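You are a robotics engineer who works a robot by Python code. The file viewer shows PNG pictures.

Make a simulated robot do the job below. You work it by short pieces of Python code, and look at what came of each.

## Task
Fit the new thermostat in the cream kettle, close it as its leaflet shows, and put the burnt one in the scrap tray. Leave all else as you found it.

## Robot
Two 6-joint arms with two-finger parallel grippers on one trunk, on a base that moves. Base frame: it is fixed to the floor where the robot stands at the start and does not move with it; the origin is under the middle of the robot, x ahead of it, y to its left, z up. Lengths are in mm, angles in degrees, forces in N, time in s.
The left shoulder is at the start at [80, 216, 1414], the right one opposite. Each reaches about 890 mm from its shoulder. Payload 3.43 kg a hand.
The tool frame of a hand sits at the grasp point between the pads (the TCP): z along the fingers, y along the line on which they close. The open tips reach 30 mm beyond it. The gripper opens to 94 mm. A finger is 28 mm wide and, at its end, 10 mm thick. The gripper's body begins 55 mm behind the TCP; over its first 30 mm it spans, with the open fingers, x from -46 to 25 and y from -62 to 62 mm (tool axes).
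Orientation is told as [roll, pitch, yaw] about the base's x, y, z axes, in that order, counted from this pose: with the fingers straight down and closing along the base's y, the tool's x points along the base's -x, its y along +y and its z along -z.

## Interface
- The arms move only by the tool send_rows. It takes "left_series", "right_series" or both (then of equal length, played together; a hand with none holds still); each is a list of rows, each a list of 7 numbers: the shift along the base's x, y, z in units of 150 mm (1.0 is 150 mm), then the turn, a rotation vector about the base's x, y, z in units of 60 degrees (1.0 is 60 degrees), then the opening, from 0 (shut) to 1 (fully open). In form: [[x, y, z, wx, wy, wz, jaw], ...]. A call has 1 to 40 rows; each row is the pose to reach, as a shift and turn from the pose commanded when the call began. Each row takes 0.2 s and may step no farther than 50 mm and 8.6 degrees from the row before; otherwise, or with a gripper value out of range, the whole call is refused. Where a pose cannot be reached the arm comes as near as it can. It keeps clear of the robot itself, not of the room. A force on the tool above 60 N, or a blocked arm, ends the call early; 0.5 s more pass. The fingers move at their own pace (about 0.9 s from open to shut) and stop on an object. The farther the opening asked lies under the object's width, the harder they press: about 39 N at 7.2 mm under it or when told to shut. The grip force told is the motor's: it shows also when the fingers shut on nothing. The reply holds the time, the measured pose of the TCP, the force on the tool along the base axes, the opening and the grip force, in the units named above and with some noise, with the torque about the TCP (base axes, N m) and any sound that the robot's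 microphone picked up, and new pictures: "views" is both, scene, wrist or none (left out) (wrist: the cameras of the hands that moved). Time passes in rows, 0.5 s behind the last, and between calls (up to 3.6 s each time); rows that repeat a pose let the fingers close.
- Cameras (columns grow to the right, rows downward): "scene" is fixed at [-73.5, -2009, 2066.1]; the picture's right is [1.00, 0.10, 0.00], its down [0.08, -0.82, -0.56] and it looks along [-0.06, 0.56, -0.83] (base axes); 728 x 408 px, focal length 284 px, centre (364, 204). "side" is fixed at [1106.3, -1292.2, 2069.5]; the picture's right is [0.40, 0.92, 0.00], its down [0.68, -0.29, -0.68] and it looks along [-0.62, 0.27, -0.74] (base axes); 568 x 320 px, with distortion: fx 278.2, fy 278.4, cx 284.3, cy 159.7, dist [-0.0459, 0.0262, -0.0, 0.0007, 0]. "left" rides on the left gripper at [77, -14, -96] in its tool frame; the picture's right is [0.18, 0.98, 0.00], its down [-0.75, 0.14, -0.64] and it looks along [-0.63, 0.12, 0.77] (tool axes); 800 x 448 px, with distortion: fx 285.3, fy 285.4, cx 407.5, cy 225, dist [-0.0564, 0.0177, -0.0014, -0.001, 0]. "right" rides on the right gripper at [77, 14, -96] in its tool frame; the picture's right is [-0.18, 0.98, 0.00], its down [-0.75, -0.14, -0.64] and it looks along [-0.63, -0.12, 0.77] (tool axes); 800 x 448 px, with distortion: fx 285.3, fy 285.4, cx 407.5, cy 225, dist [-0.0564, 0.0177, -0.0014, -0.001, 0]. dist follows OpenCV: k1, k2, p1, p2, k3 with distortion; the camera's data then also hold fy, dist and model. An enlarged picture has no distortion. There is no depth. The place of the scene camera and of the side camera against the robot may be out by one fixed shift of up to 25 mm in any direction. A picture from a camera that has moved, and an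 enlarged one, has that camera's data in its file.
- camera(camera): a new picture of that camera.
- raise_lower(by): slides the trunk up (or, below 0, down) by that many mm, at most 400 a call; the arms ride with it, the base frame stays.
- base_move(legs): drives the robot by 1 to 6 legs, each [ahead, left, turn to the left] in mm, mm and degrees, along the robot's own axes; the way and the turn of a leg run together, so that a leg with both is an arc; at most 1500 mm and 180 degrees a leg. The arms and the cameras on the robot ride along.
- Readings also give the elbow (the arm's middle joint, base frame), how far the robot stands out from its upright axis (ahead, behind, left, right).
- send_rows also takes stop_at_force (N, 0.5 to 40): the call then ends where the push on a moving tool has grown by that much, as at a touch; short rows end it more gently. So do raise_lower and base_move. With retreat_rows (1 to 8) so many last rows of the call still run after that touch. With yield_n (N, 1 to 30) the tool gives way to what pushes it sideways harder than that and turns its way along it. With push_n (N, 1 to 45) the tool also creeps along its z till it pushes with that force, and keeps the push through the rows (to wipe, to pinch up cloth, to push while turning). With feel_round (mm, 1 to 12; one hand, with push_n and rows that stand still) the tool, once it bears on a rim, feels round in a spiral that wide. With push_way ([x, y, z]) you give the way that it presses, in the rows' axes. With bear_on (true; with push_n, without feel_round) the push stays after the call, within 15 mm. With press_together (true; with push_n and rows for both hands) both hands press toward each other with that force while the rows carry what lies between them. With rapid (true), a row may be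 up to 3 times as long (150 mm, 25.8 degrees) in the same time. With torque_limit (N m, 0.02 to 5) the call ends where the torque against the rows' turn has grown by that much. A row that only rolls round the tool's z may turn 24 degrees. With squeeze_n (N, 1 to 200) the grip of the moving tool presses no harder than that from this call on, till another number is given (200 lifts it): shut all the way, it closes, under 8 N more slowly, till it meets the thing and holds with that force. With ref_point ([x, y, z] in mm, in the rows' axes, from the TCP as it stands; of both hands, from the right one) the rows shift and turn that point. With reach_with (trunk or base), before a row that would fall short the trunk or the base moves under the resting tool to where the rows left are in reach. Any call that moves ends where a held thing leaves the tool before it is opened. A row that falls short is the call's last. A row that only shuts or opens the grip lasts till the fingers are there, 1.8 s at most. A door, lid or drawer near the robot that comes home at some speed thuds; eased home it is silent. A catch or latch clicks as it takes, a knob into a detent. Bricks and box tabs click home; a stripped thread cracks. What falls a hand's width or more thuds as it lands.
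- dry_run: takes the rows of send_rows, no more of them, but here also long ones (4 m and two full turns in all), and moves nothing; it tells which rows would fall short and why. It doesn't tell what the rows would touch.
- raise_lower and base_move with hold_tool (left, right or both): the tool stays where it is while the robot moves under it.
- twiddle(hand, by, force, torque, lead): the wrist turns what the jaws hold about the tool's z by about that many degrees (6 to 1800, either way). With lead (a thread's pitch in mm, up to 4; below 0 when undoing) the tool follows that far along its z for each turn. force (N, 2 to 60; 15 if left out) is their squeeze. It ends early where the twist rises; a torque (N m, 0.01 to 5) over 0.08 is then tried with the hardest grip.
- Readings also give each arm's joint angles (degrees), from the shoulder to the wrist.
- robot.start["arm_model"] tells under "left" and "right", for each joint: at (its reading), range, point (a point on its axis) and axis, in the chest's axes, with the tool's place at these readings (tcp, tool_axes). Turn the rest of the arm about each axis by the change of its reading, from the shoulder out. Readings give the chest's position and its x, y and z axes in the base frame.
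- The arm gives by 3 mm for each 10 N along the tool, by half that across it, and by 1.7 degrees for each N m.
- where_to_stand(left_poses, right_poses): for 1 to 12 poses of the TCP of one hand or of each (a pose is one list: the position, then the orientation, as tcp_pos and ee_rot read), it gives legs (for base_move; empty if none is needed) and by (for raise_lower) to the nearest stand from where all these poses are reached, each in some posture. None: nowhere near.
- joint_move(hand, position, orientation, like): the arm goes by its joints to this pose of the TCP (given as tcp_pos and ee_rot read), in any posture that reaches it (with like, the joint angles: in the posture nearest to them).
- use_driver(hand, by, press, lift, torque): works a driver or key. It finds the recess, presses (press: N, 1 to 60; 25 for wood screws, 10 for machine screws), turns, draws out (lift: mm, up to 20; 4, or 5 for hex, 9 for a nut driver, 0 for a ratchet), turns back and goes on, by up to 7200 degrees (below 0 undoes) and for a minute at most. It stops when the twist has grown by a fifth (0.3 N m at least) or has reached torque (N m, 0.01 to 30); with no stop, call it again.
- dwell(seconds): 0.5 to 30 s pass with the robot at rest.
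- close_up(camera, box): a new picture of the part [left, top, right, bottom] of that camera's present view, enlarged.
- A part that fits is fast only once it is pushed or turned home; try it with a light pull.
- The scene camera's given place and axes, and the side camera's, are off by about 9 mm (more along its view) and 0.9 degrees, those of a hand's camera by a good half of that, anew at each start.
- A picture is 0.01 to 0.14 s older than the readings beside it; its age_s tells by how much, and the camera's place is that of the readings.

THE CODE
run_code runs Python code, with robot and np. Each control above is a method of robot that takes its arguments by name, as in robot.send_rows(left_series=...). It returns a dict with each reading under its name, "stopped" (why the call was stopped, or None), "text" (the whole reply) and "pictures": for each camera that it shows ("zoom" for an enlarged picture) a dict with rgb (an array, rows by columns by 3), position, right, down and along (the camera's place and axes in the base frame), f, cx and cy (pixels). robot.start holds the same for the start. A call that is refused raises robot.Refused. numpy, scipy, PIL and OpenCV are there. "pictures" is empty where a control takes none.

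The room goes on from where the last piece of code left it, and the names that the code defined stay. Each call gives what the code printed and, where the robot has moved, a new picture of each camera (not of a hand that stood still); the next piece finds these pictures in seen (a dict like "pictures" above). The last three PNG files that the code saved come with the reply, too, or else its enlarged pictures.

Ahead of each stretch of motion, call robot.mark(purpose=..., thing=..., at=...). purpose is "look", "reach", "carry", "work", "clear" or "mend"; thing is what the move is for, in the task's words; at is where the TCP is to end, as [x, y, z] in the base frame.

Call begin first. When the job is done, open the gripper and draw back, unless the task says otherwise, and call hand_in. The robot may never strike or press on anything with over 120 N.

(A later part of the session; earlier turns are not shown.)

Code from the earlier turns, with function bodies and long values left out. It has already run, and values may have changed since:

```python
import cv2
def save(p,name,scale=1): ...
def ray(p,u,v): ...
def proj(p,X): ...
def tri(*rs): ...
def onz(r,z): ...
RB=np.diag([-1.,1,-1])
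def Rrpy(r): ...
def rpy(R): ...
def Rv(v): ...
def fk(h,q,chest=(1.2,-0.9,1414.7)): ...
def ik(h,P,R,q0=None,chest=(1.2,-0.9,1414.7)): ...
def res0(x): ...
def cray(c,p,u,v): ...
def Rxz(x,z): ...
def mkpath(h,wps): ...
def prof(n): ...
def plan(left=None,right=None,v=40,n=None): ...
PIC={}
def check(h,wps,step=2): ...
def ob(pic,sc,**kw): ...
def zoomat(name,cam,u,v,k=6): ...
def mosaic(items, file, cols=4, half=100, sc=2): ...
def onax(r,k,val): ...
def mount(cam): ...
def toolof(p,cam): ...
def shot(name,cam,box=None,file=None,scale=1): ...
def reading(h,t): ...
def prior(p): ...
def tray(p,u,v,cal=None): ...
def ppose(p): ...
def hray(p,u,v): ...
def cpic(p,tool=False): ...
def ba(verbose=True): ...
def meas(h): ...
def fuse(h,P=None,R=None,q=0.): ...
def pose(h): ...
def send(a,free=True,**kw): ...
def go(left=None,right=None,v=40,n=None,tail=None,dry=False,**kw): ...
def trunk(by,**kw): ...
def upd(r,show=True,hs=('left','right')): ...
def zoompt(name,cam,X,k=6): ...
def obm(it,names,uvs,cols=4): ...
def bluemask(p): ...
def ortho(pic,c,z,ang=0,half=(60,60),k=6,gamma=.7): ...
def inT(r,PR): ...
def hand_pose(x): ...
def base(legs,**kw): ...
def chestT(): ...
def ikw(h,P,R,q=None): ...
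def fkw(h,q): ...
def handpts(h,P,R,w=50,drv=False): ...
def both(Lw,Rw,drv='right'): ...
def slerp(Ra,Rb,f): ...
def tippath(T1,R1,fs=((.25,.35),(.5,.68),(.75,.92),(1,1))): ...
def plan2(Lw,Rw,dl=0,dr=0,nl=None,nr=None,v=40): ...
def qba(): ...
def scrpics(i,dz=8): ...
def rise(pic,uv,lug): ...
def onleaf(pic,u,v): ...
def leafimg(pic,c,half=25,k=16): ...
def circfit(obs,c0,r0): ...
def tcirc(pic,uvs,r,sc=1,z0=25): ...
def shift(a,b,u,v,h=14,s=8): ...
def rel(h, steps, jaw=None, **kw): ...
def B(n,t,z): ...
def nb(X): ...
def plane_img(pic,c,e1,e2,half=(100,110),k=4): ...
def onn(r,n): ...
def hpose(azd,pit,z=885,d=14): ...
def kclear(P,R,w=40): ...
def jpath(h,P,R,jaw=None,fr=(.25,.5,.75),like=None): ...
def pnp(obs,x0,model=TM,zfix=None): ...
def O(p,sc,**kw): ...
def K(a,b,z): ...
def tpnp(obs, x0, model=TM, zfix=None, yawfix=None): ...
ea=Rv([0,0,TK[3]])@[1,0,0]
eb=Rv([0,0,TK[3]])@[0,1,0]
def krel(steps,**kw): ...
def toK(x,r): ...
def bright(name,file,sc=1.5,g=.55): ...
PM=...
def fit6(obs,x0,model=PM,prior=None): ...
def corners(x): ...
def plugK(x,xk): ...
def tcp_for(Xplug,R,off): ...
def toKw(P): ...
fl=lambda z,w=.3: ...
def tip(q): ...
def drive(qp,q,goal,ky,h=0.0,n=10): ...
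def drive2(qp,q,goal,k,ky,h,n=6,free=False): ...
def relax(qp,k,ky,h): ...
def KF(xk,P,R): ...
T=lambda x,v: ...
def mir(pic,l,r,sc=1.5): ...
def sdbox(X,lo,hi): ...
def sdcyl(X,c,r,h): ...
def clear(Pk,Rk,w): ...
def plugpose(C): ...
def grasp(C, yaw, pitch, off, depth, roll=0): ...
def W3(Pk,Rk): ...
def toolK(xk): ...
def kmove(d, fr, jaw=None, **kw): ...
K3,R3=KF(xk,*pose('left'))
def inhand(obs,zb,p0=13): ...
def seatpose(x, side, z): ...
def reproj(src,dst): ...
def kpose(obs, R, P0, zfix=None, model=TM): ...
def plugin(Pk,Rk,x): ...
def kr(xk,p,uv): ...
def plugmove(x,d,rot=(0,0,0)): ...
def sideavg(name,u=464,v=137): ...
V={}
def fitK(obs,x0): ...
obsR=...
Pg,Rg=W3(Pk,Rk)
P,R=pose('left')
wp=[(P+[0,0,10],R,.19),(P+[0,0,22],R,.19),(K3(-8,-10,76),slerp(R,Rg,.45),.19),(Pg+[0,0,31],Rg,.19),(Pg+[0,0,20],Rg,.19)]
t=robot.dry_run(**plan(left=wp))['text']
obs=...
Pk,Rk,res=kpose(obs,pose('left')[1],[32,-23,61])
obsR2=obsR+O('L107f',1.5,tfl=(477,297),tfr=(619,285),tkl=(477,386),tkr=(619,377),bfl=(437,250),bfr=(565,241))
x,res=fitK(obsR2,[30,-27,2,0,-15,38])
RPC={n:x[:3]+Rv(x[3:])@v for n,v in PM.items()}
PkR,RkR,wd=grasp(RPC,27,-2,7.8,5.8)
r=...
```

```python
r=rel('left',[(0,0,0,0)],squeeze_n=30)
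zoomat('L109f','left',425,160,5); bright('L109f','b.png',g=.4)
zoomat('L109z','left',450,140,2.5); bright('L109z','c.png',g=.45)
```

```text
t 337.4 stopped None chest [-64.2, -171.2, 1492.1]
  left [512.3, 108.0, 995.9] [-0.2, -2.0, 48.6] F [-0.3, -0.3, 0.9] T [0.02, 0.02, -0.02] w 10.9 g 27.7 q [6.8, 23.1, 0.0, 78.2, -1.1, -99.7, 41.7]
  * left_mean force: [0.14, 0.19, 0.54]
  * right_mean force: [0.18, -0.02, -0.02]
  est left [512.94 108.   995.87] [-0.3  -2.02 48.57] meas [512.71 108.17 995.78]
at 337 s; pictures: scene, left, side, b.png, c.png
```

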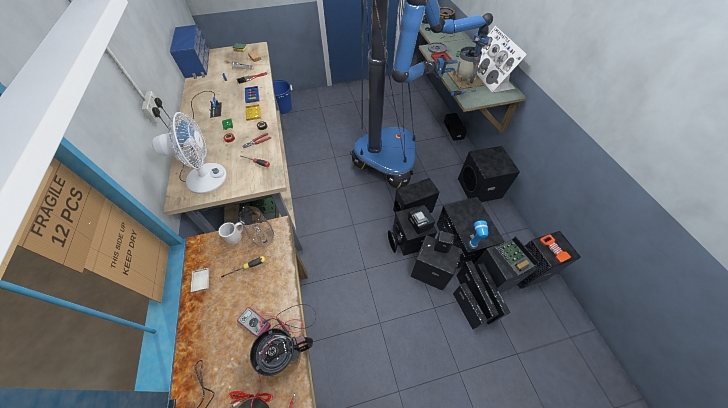

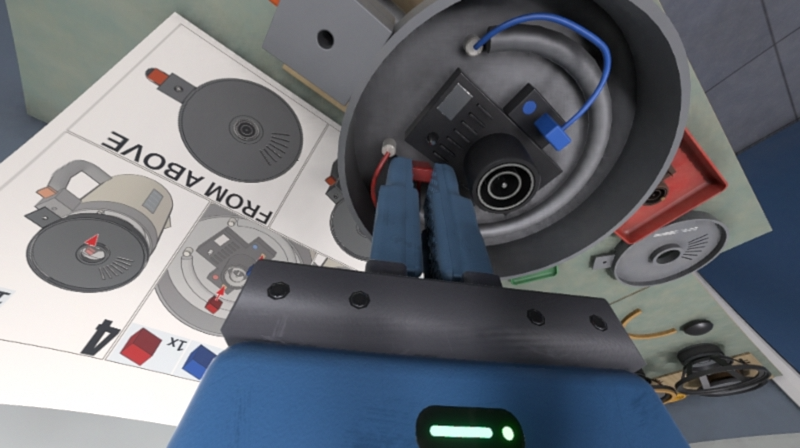

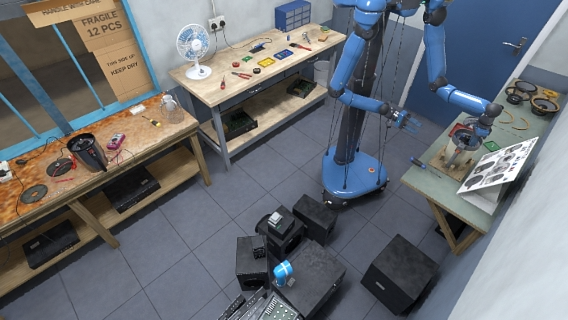

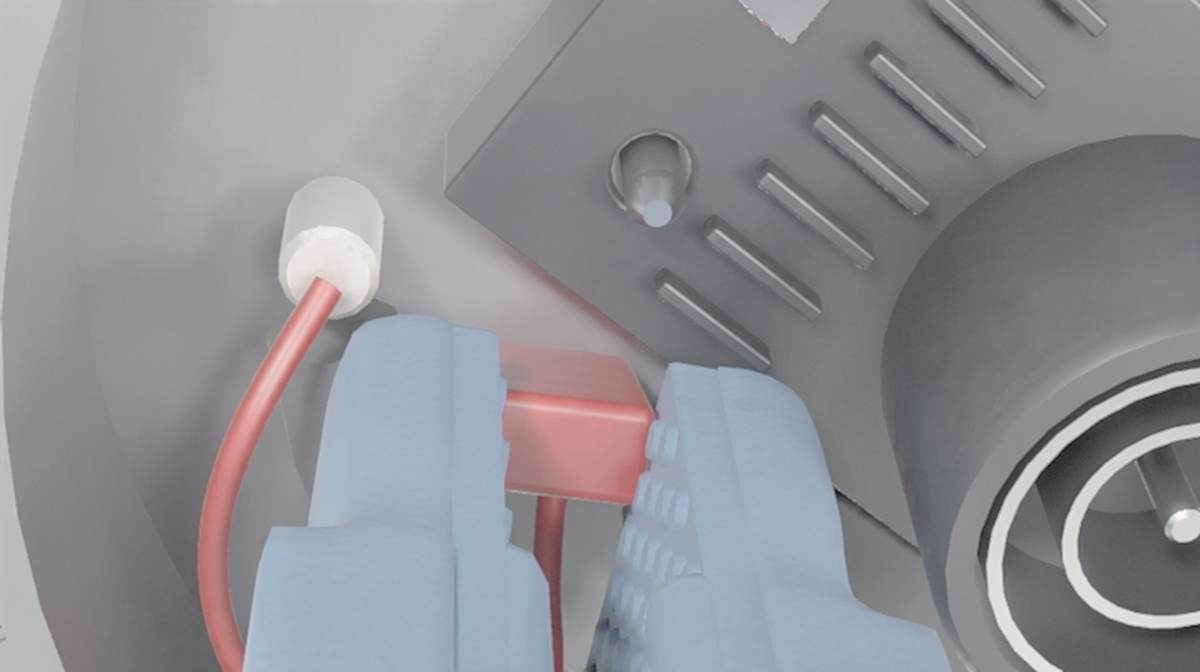

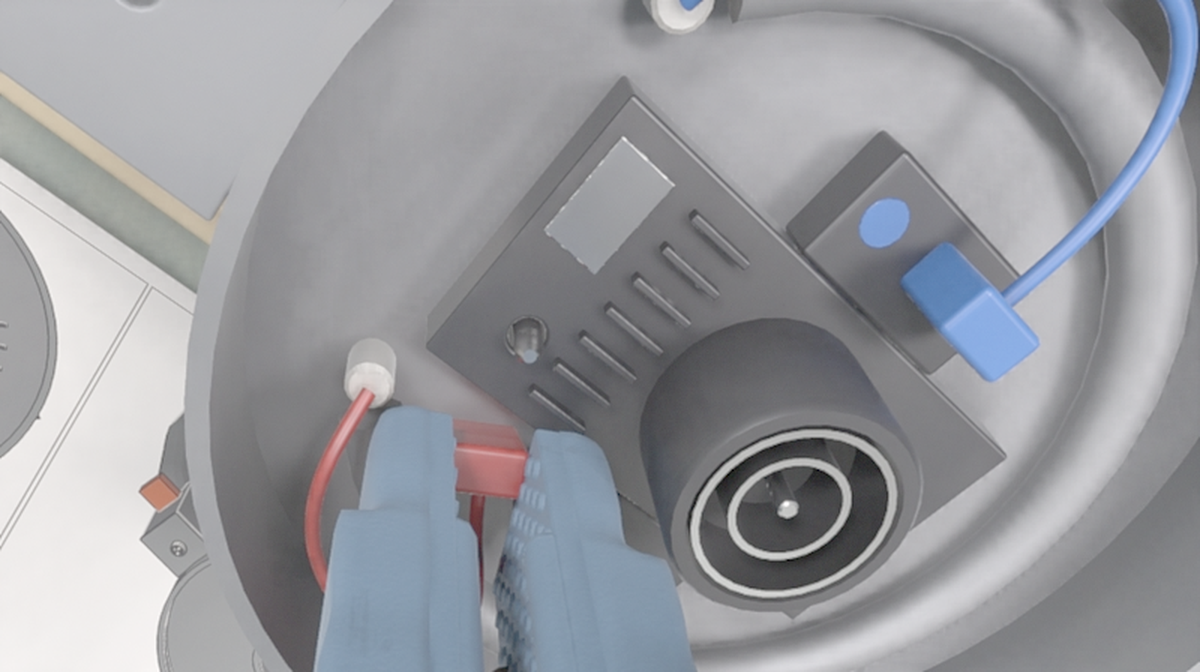

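```python
obs=O('L109z',1.5,pin=(788,509),tc1=(1006,458),tc6=(793,618),tc4=(632,92),tc5=(425,347),tc3=(904,151),tb3=(882,128))+O('L109f',1.5,s2=(657,213))
Pk,Rk,res=kpose(obs,pose('left')[1],[32,-23,41]); print(Pk,res,rpy(R3()@RB.T@Rk)); V['L109f']=V['L109z']=(Pk,Rk)
p,Rp=plugpose(RPC); topT=Rk.T@(p+Rp@[0,0,15.2]-Pk); print('top in tool, from before',topT, 'bottom',Rk.T@(p-Pk))
obsP=O('L109f',1.5,tfr=(656,412),tkr=(635,507),bfr=(625,358))
def topof(x): return x[:3]+RB@Rv(x[3:])@[0,0,15.2]
xa,res=fit6(obsP,[4,0,39,0,-13,0],prior=lambda x:[x[3],x[5],2*(topof(x)[2]-topT[2])]); print('by height',xa,res,topof(xa))
xa2,res=fit6(obsP,[4,0,39,0,-13,0],prior=lambda x:[x[3],x[5],5*(x[1]-.1)]); print('by y',xa2,res,topof(xa2))
print('ref upright grip',fit6(O('L64f',1.5,tfr=(685,386),tkr=(663,470),bfr=(674,287)),[6,0,39,0,0,0],prior=lambda x:[x[3],x[5],2*(x[2]-39.3)]))
print('lowest corner',min((Pk+Rk@c)[2] for c in corners(xa).values()))
obsB=O('L107z',1.5,tfl=(913,277),tfr=(963,327),tkl=(870,315),tkr=(921,367),bfl=(882,239),bkl=(839,277))+O('L109z',1.5,tfl=(990,286),tfr=(1042,343),tkl=(940,329),tkr=(992,385),bfl=(946,240),bkl=(898,282))
print('blue',fitK(obsB,[-29,4,9.6,0,0,0]))
P,R=pose('left'); print('kettle origin',P-R@Rk.T@Pk,rpy(R@Rk.T@RB))
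```

```text
[ 33.31 -23.54  41.5 ] [0.02 0.06 0.14 0.35 0.32 0.37 0.01 0.32] [-0.3  -2.02 49.18]
top in tool, from before [ 8.43  0.8  24.61] bottom [ 4.91 -1.86 39.16]
by height [  5.2   -0.31  39.36  -0.06 -13.95   0.01] [0.15 0.18 0.22] [ 8.86 -0.29 24.61]
by y [  4.24   0.1   41.26  -0.05 -13.62   0.01] [0.18 0.22 0.28] [ 7.82  0.11 26.49]
ref upright grip (array([ 5.39, -0.01, 39.3 ,  0.05, -1.08, -0.01]), array([0.16, 0.13, 0.21]))
lowest corner 1.0378091227898807
blue (array([-28.95,   3.7 ,  11.34,   2.65,  -0.05,  -0.18]), array([0.16, 0.26, 0.09, 0.16, 0.31, 0.22, 0.07, 0.18, 0.16, 0.08, 0.16, 0.17]))
kettle origin [473.4  118.02 954.37] [ 0.    0.   21.03]
at 337 s; pictures: none, as the robot has not moved
```

```python
xr_=np.array([5.05,-.15,39.7,0,-13.2,0])
K3,R3=KF(np.zeros(4),np.array([473.1,118.0,954.0]),Rrpy([0,0,21.2]))
Pk,Rk=seatpose(xr_,1,22.5); Ph,Rh=W3(Pk,Rk); P,R=pose('left')
wp=[(P+[0,0,10]+1.5*ea,R,0),(P+[0,0,21]+5*ea+4*eb,slerp(R,Rh,.25),0),(Ph+[0,0,2]-5*eb,slerp(R,Rh,.9),0),(Ph,Rh,0)]
t=robot.dry_run(**plan(left=wp))['text']; print(t)
if t.startswith('every'):
    robot.mark(purpose='carry',thing='red plug',at=(Ph-[0,0,11.5]).tolist())
    r=go(left=wp,n=13,stop_at_force=4.5)
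    zoomat('L110f','left',425,160,5); bright('L110f','b.png',g=.4)
    zoomat('L110z','left',420,130,2.5); bright('L110z','a.png',g=.4)
    sideavg('S110',470,139)
print([(k,round(p['f'])) for k,p in PIC.items() if p.get('cam')=='side'])
```

```text
every row is in reach
t 340.7 stopped None chest [-64.0, -171.4, 1492.1]
  left [513.3, 136.4, 1013.2] [0.3, 13.2, 21.3] F [0.7, -1.3, -0.3] T [-0.02, -0.02, 0.03] w 10.9 g 26.9 q [11.4, 33.6, 0.0, 63.5, 2.1, -110.1, 10.5]
  est left [ 512.37  136.86 1013.66] [ 0.17 13.22 21.23] meas [ 512.91  136.56 1013.43]
[('sd1', 2182), ('sd8', 1609), ('sd9', 1609), ('S15s', 1614), ('S16s', 1614), ('S19', 1614), ('S24', 1614), ('S25', 1614), ('S32', 1614), ('S33', 1614), ('S34', 1614), ('S36', 1614), ('S39', 1614), ('S40', 1614), ('S41', 1614), ('S43', 1614), ('S47', 1614), ('S63', 1614), ('S64', 1614), ('S65', 1614), ('S66', 1614), ('S69', 1614), ('S70', 1614), ('S71', 1614), ('S73', 1614), ('S76', 1614), ('S78', 1614), ('S81', 1614), ('S82', 1614), ('S83', 1614), ('S87', 1614), ('S88', 1614), ('S90', 3183), ('S90r', 2729), ('S93', 2125), ('S94', 2125), ('S95', 3815), ('S96', 3815), ('_s', 4246), ('S96b', 4312), ('S97', 4246), ('S98', 4246), ('S107', 4246), ('S110', 4246)]
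at 341 s; pictures: scene, left, side, b.png, a.png, c.png
```

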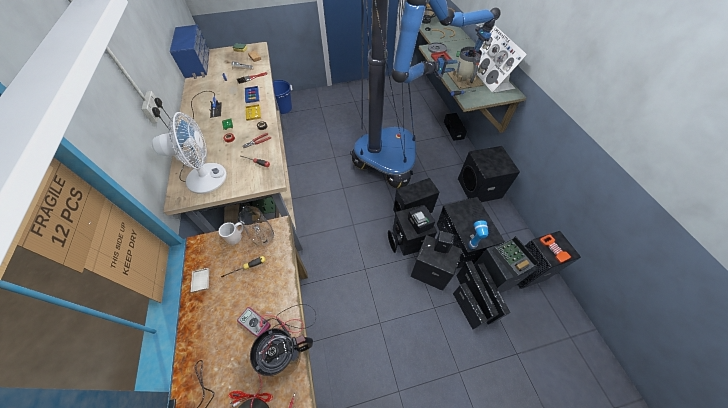

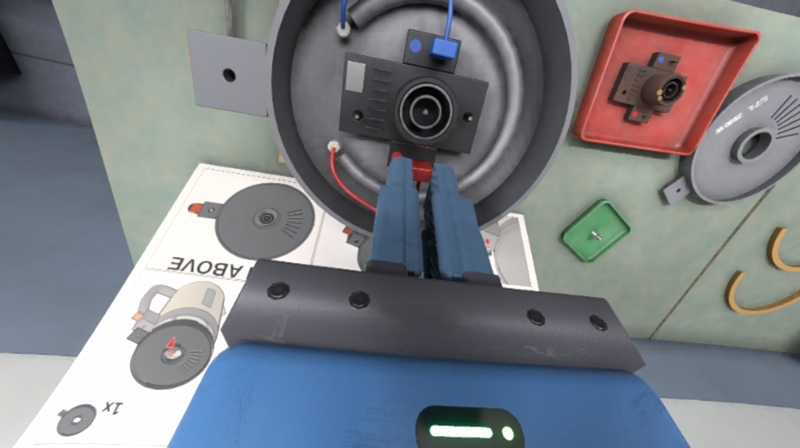

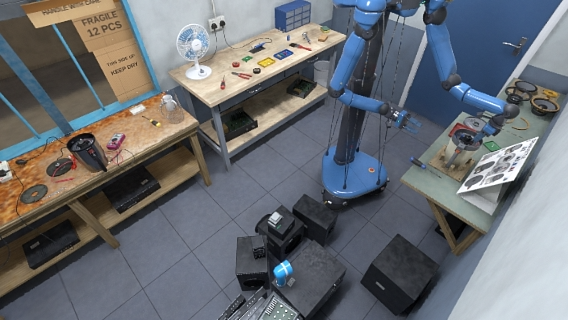

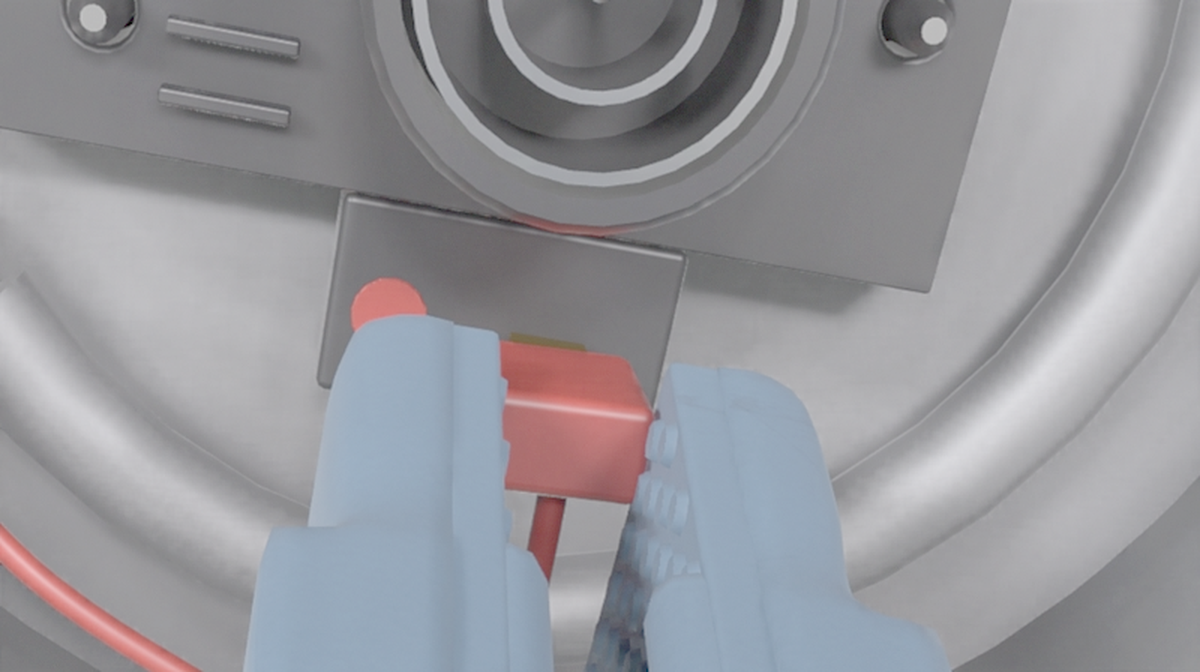

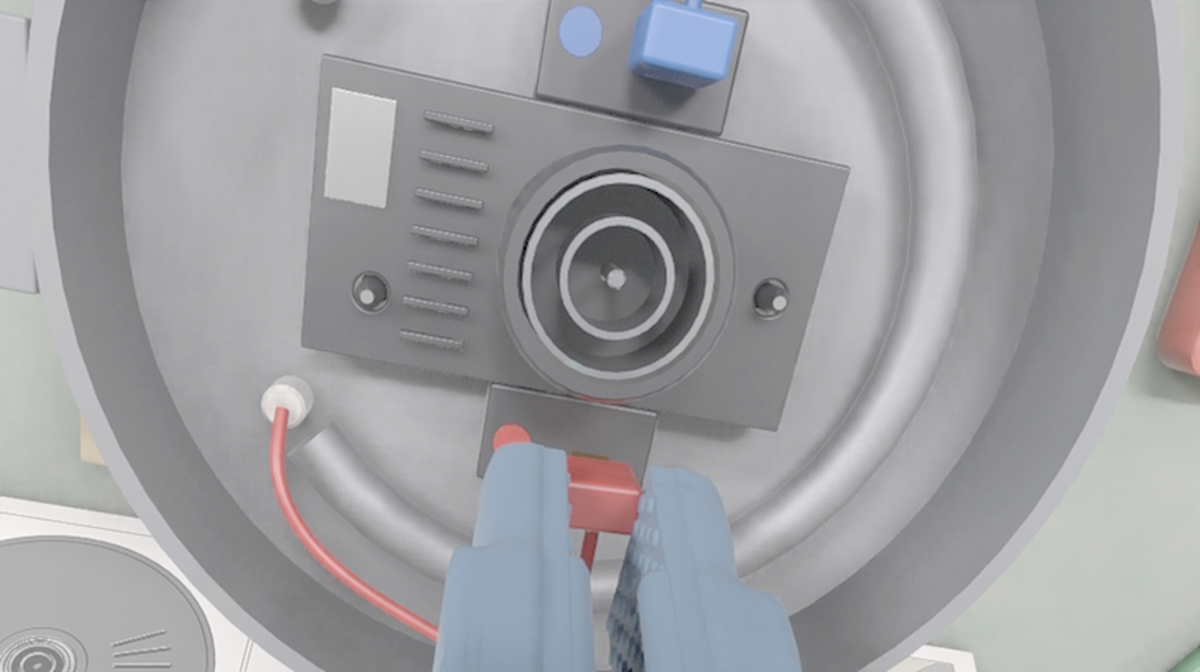

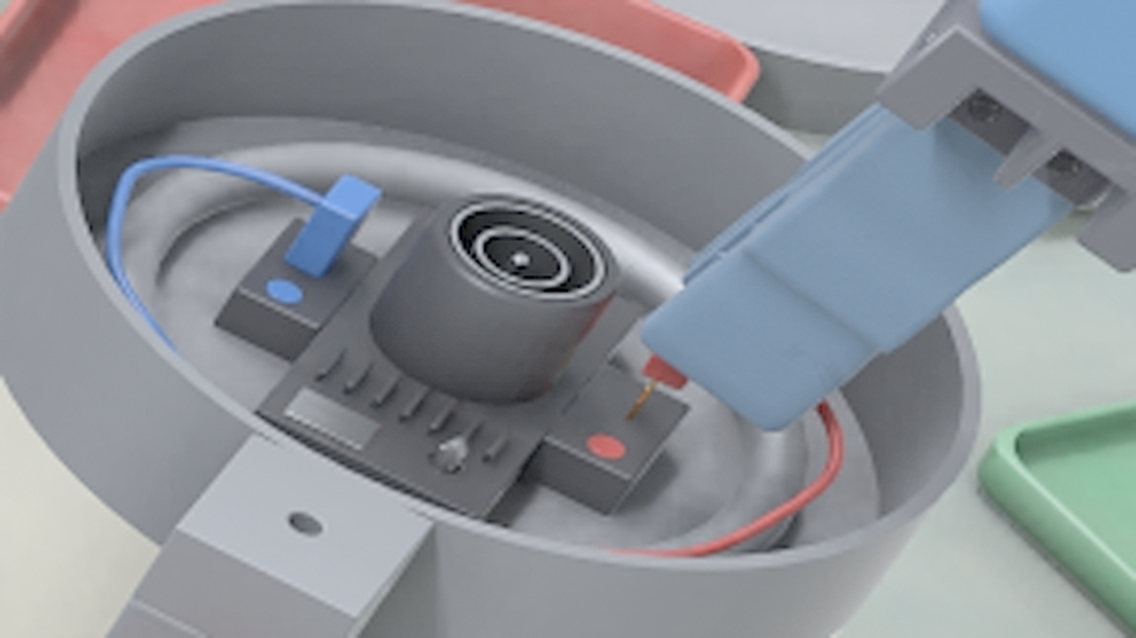

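```python
obs=O('L110z',1.5,pin=(617,278),tc1=(851,168),tc6=(777,431),tc4=(321,56),tc5=(300,346),tc2=(749,11),s1=(779,303),s2=(367,296))+O('L110f',1.5,tr3=(316,386))
Pk,Rk,res=kpose(obs,pose('left')[1],[42,4,59]); print(Pk,res,plugin(Pk,Rk,xr_)); V['L110f']=V['L110z']=(Pk,Rk)
for uv in ((511,333),(585,344)):
    o_,d_=tray('L110f',uv[0]/1.5,uv[1]/1.5); print('tab foot',onax((Pk+Rk@o_,Rk@d_),2,9.8))
print('plug slip',shift('L109f','L110f',380,233,h=8),shift('L109f','L110f',405,333,h=8))
o_,d_=tray('L110f',560/1.5,348/1.5); print('plug front edge',onax((Pk+Rk@o_,Rk@d_),2,22.5))
def reproj2(src,dst):
    a=PIC[src]; b=PIC[dst]; H,W=b['rgb'].shape[:2]
    u,v=np.meshgrid(np.arange(W),np.arange(H)); d=((u-b['cx'])/b['f'])[...,None]*np.array(b['right'])+((v-b['cy'])/b.get('fy',b['f']))[...,None]*np.array(b['down'])+np.array(b['along'])
    uv=proj(a,np.array(a['position'])+100*d.reshape(-1,3)).reshape(H,W,2).astype(np.float32)
    q=dict(b); q['rgb']=cv2.remap(a['rgb'],uv[...,0],uv[...,1],cv2.INTER_CUBIC); PIC[src+'_r']=q; return src+'_r'
bright(reproj2('S34','S110'),'c.png',2,g=.5)
mosaic([('S110',328,192)],'a.png',cols=1,half=30,sc=10)
```

```text
[43.49  3.47 59.85] [0.14 0.16 0.15 0.2  0.35 0.04 0.08 0.47 0.12] (array([29.49,  3.37, 22.35]), array([0.2, 0. , 0.2]))
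tab foot [28.69  1.11  9.8 ]
tab foot [28.55  7.2   9.8 ]
plug slip (np.float64(-3.0), np.float64(-8.0), 0.72) (np.float64(-3.0), np.float64(-7.8), 0.74)
plug front edge [26.22  3.48 22.5 ]
at 341 s; pictures: c.png, a.png
```

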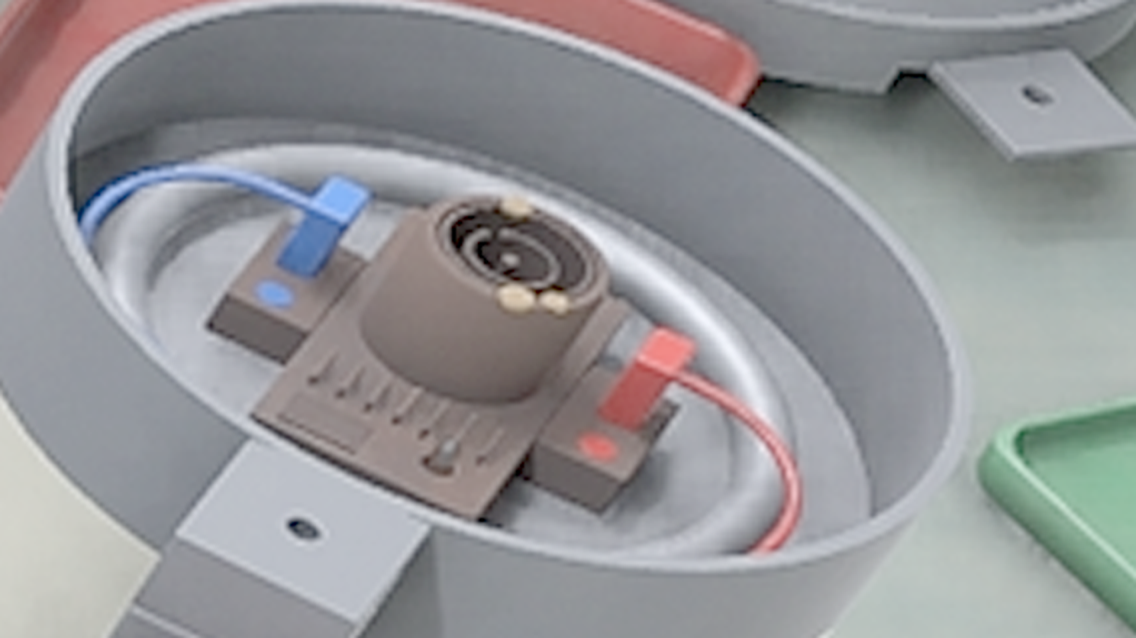

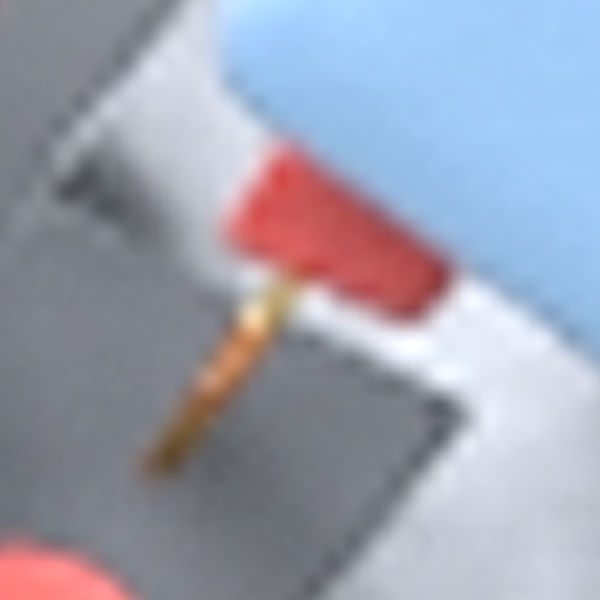

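```python
robot.mark(purpose='work',thing='red plug',at=(pose('left')[0]-[0,0,11.5]).tolist())
r=krel([(-.6,.7,-z) for z in (1,2.2,3.4,4.6,5.8,7,8.2,9.4,10.4,11.2,11.8)],stop_at_force=5,free=False)
zoomat('L111f','left',425,160,5); bright('L111f','b.png',g=.4)
zoomat('L111z','left',420,130,2.5); bright('L111z','a.png',g=.4)
sideavg('S111',470,139)
```

```text
t 343.0 stopped None chest [-64.0, -171.3, 1492.1]
  left [511.3, 137.2, 1003.5] [0.5, 13.3, 21.3] F [0.4, 0.3, 1.6] T [0.02, -0.01, 0.0] w 10.8 g 27.5 q [11.4, 33.4, 0.0, 61.9, 2.0, -108.3, 10.4]
  est left [ 511.56  137.29 1001.86] [ 0.17 13.22 21.23] meas [ 511.06  136.96 1003.02]
at 343 s; pictures: scene, left, side, b.png, a.png, c.png
```

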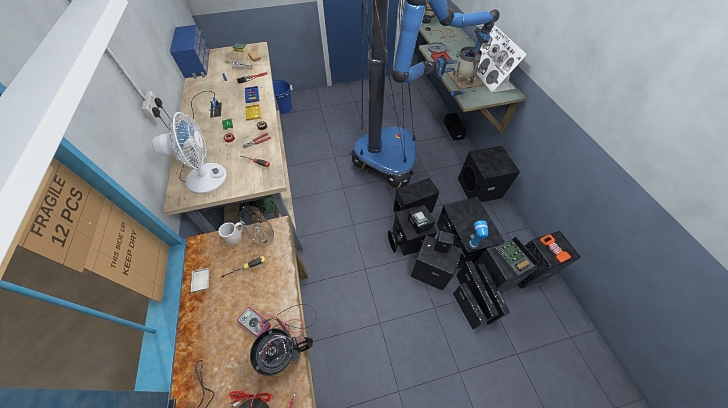

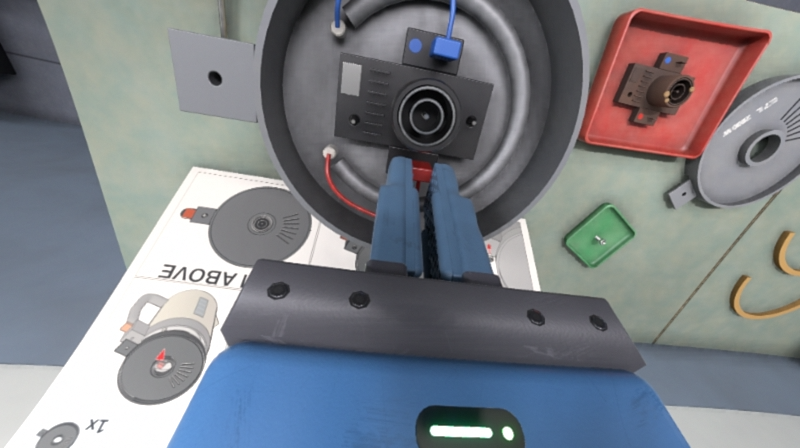

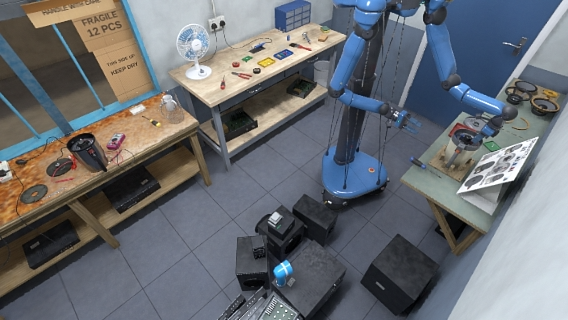

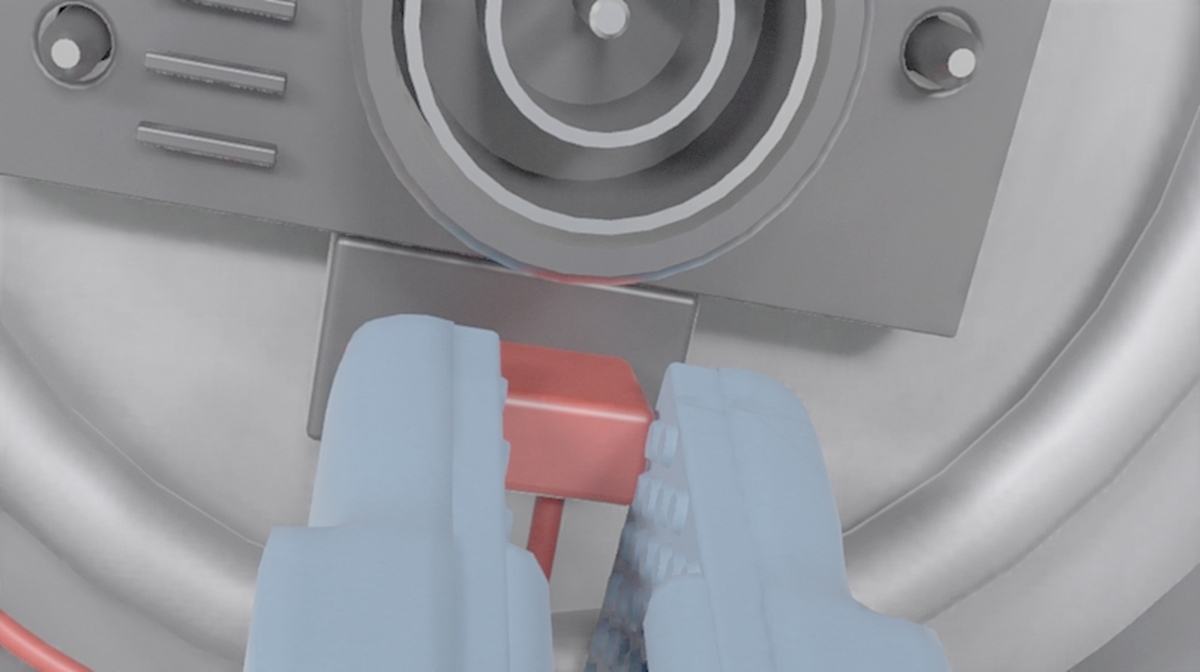

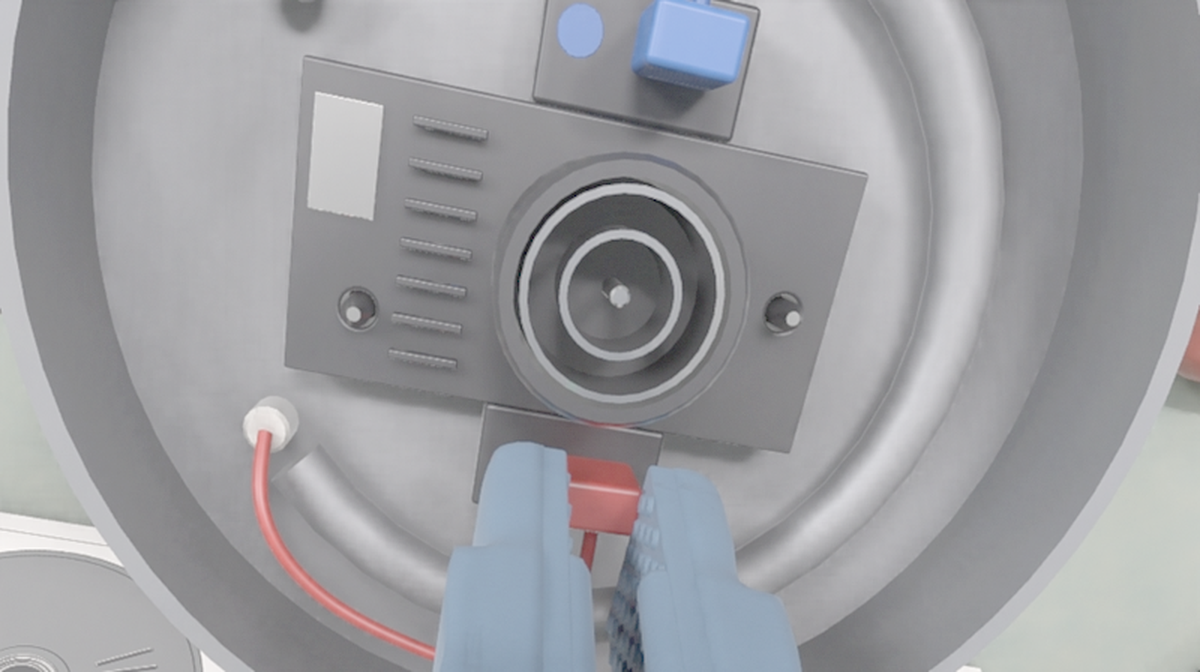

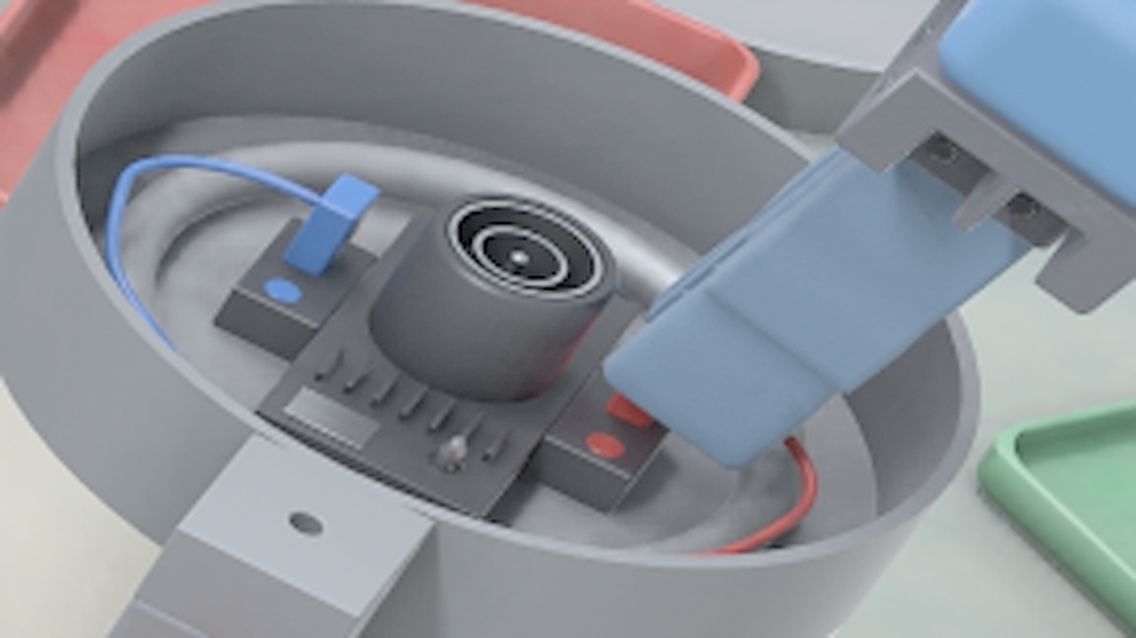

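```python
r=krel([(0,0,-1),(0,0,-2),(0,0,-3),(0,0,-3.3),(0,0,-3.3),(0,0,-3.3)],free=False)
zoomat('L112f','left',425,160,5); bright('L112f','b.png',g=.4)
print(shift('L111f','L112f',225,160,h=12,s=14),shift('L111f','L112f',632,220,h=12,s=14))
```

```text
t 344.3 stopped None chest [-64.6, -171.6, 1492.1]
  left [510.0, 137.1, 1002.2] [0.5, 13.3, 21.4] F [1.2, 1.0, 6.6] T [-0.02, 0.06, 0.04] w 10.8 g 27.3 q [11.4, 33.5, 0.0, 61.5, 2.0, -108.0, 10.4]
  * left_mean force: [1.53, 0.28, 6.96]
  * right_mean force: [-0.16, 0.14, -0.15]
  * heard: snap
  est left [511.56 137.29 998.56] [ 0.17 13.22 21.23] meas [ 510.76  136.82 1002.09]
(np.float64(-1.8), np.float64(-1.2), 0.98) (np.float64(1.0), np.float64(0.0), 1.0)
at 344 s; pictures: scene, side, b.png
```

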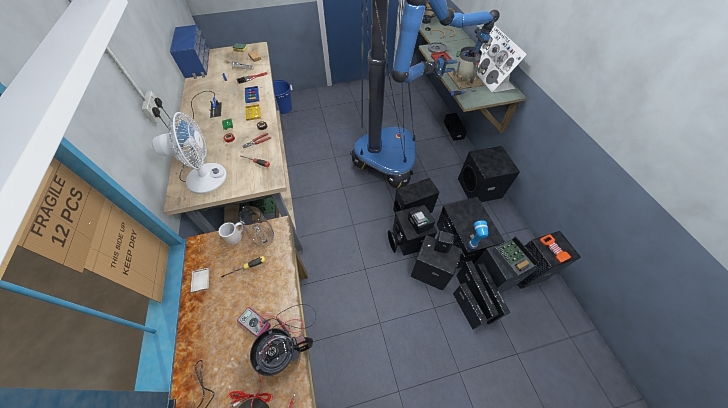

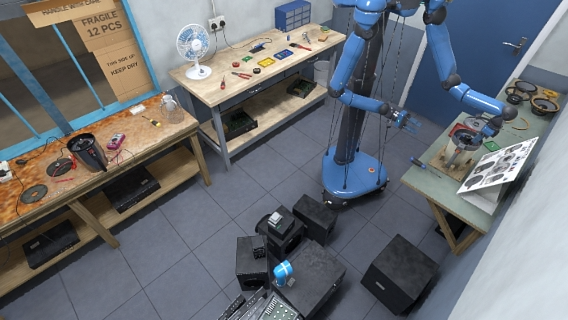

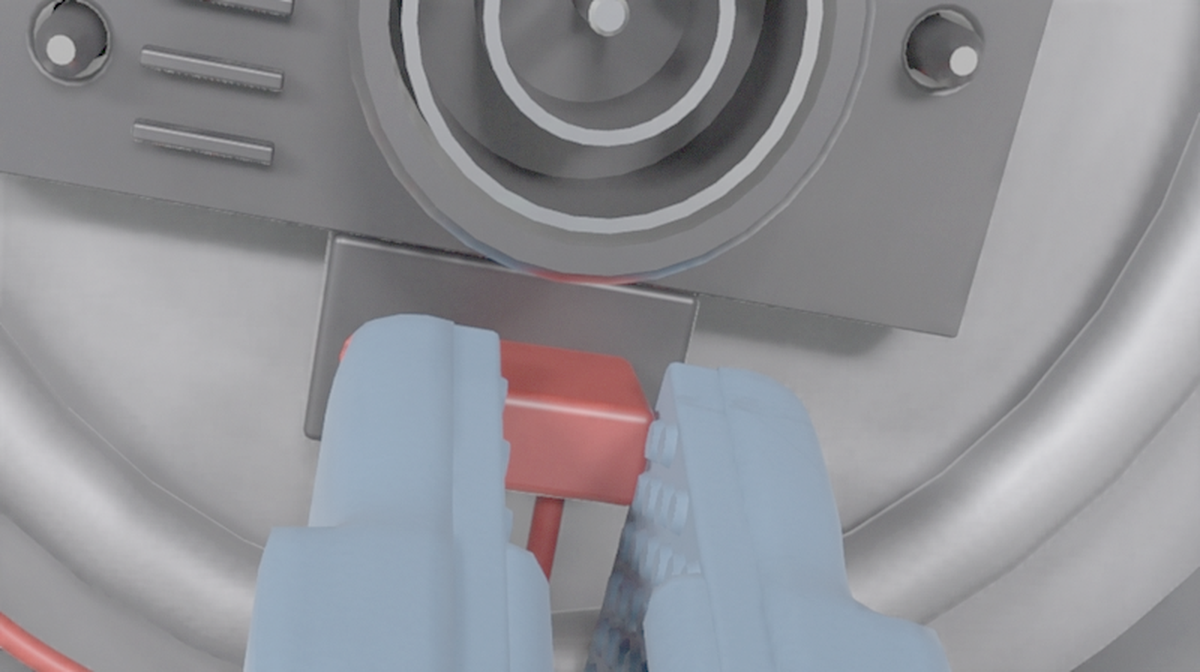

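```python
r=krel([(.2,0,1.3),(.3,0,2.5),(.3,0,3.1),(.3,0,3.5),(.3,0,3.5),(.3,0,3.5),(.3,0,3.5)],free=False)
zoomat('L113f','left',425,160,5); bright('L113f','b.png',g=.4)
print(shift('L112f','L113f',225,160,h=12,s=14),shift('L112f','L113f',632,220,h=12,s=14))
```

```text
t 345.8 stopped None chest [-63.8, -171.7, 1492.1]
  left [510.1, 137.5, 1002.2] [0.3, 13.2, 21.5] F [-0.6, -2.4, 0.1] T [-0.02, 0.0, 0.06] w 10.8 g 27.4 q [11.5, 33.4, 0.0, 61.7, 2.1, -108.1, 10.4]
  * left_mean force: [0.63, -2.22, 0.63]
  * right_mean force: [-0.25, 0.18, -0.04]
  est left [ 511.83  137.4  1002.06] [ 0.17 13.22 21.23] meas [ 510.8   137.21 1002.06]
(np.float64(0.0), np.float64(-0.2), 0.99) (np.float64(0.0), np.float64(-0.4), 1.0)
at 346 s; pictures: scene, side, b.png
```

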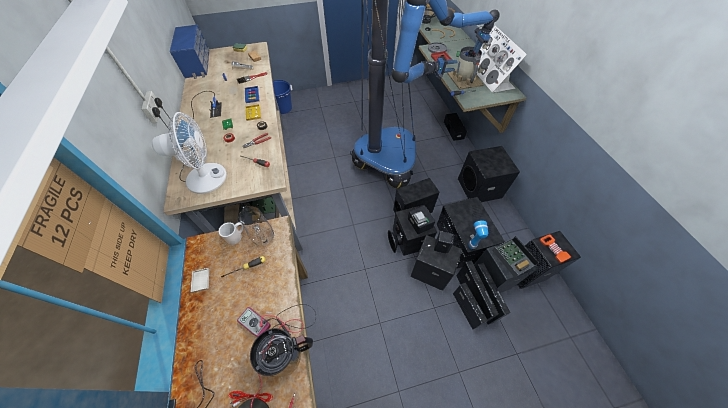

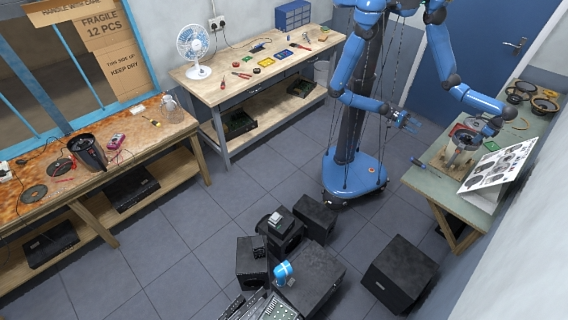

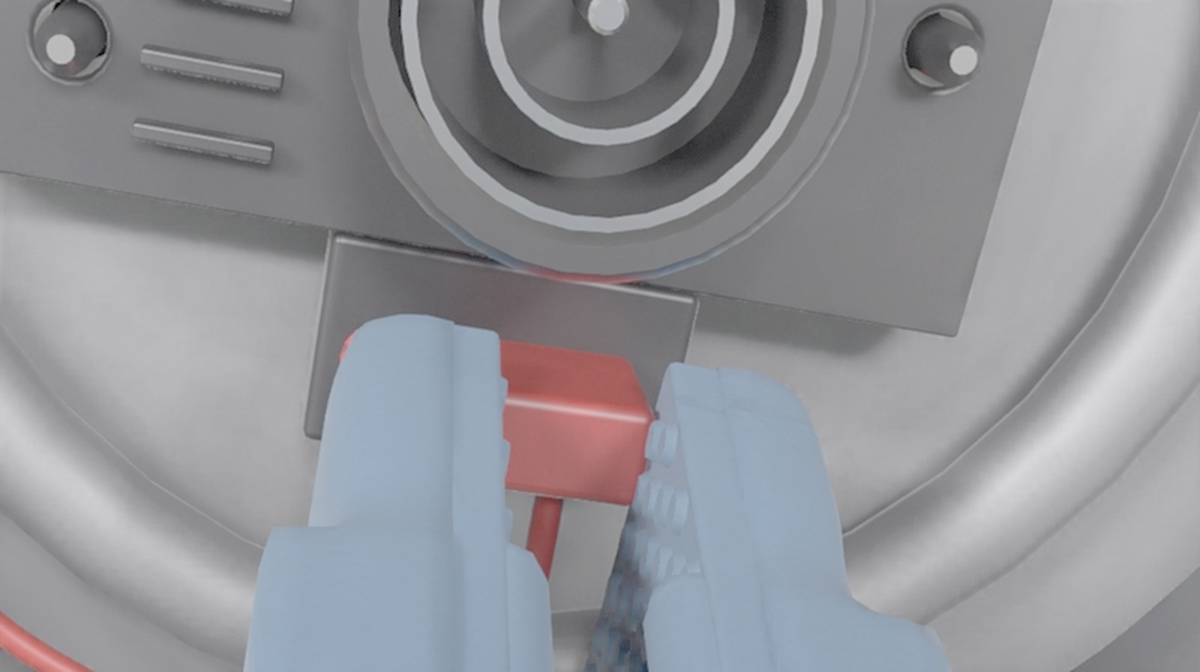

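```python
r=krel([(0,-.3,.4),(0,-.4,.7),(0,-.4,.7),(0,-.4,.7),(0,-.4,.7)],free=False)
zoomat('L114f','left',425,160,5); bright('L114f','b.png',g=.4)
print(shift('L112f','L114f',225,160,h=12,s=14),shift('L112f','L114f',632,220,h=12,s=14))
```

```text
t 346.9 stopped None chest [-63.7, -170.8, 1493.8]
  left [510.9, 137.1, 1002.6] [0.4, 13.1, 21.2] F [1.0, 1.7, 1.0] T [0.03, 0.0, 0.0] w 10.8 g 27.6 q [11.4, 33.2, 0.0, 62.3, 2.0, -108.4, 10.4]
  * left_mean force: [0.77, 0.66, 0.72]
  * right_mean force: [-0.24, -0.29, -0.17]
  * heard: pop
  est left [ 511.98  137.03 1002.76] [ 0.17 13.22 21.23] meas [ 511.11  137.07 1002.49]
(np.float64(2.2), np.float64(0.6), 0.99) (np.float64(-0.6), np.float64(-1.4), 0.99)
at 347 s; pictures: scene, side, b.png
```

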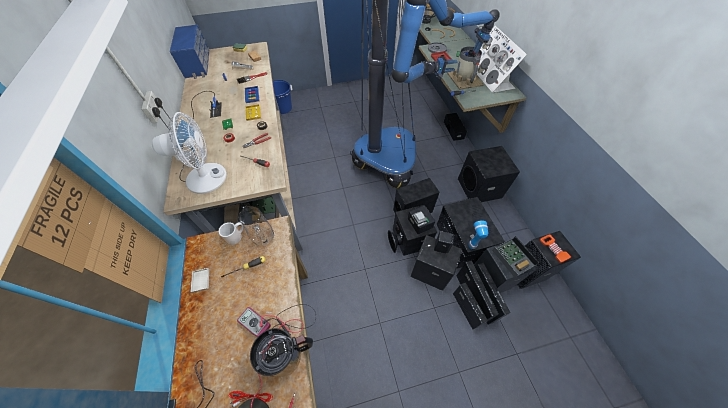

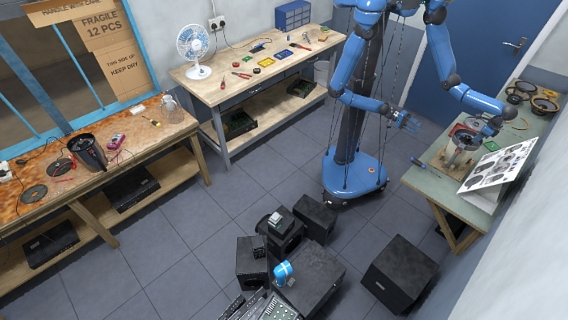

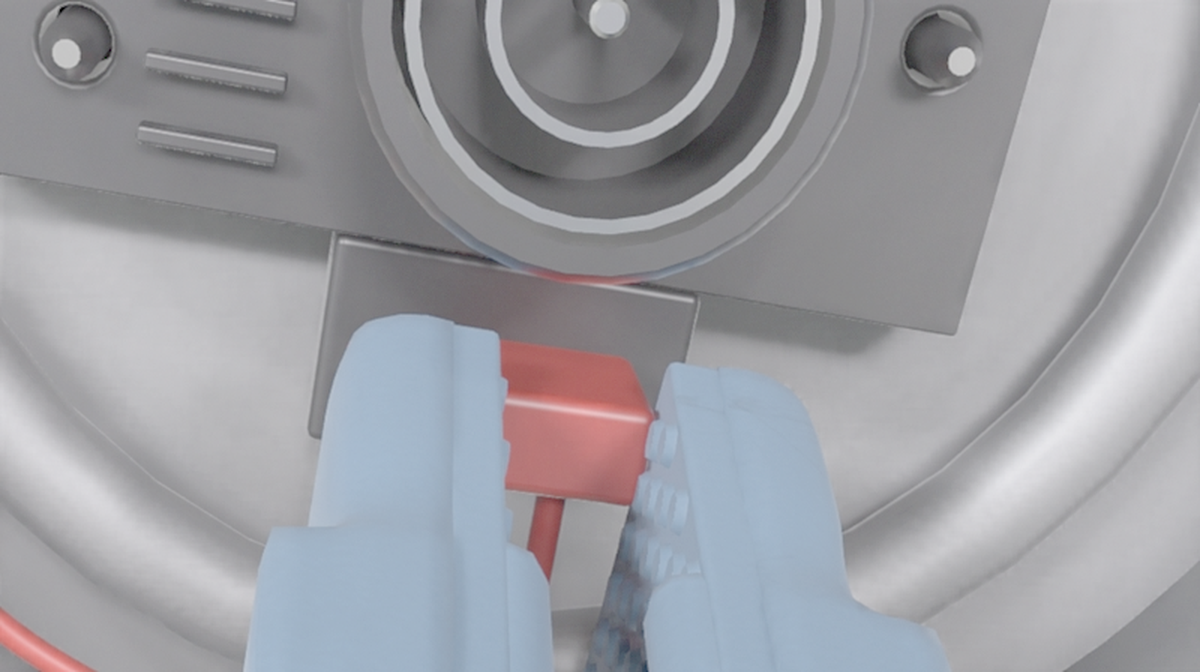

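```python
robot.mark(purpose='mend',thing='red plug',at=[510.8,137,1002])
r=krel([(0,0,z) for z in (1.5,4,6,7.2,7.5)],free=False)
zoomat('L115f','left',425,160,5); bright('L115f','a.png',g=.4); sideavg('S115',470,139)
r=krel([(0,0,-z) for z in (.8,1.8,3,4.2,5.4,6.5,7.5,8.3)],stop_at_force=5,free=False)
zoomat('L116f','left',425,160,5); bright('L116f','b.png',g=.4)
print(shift('L112f','L116f',225,160,h=12,s=14),shift('L112f','L116f',632,220,h=12,s=14))
```

```text
t 348.4 stopped None chest [-63.7, -171.1, 1493.8]
  left [511.2, 135.7, 1011.0] [0.3, 13.3, 21.3] F [-0.3, -0.6, -1.3] T [-0.03, -0.03, -0.03] w 10.8 g 27.0 q [11.3, 33.3, 0.0, 63.5, 2.1, -109.8, 10.6]
  est left [ 511.98  137.03 1010.26] [ 0.17 13.22 21.23] meas [ 511.62  135.99 1010.66]
t 350.3 stopped None chest [-64.9, -170.7, 1491.9]
  left [512.4, 137.6, 1003.4] [-0.1, 13.4, 21.2] F [-0.1, -0.2, 1.3] T [-0.05, 0.02, -0.03] w 10.8 g 27.1 q [11.5, 33.6, 0.0, 61.4, 2.4, -108.2, 10.3]
  est left [ 511.98  137.03 1001.96] [ 0.17 13.22 21.23] meas [ 511.93  137.11 1003.27]
(np.float64(3.2), np.float64(-1.8), 0.99) (np.float64(0.6), np.float64(-0.4), 0.99)
at 350 s; pictures: scene, side, a.png, c.png, b.png
```

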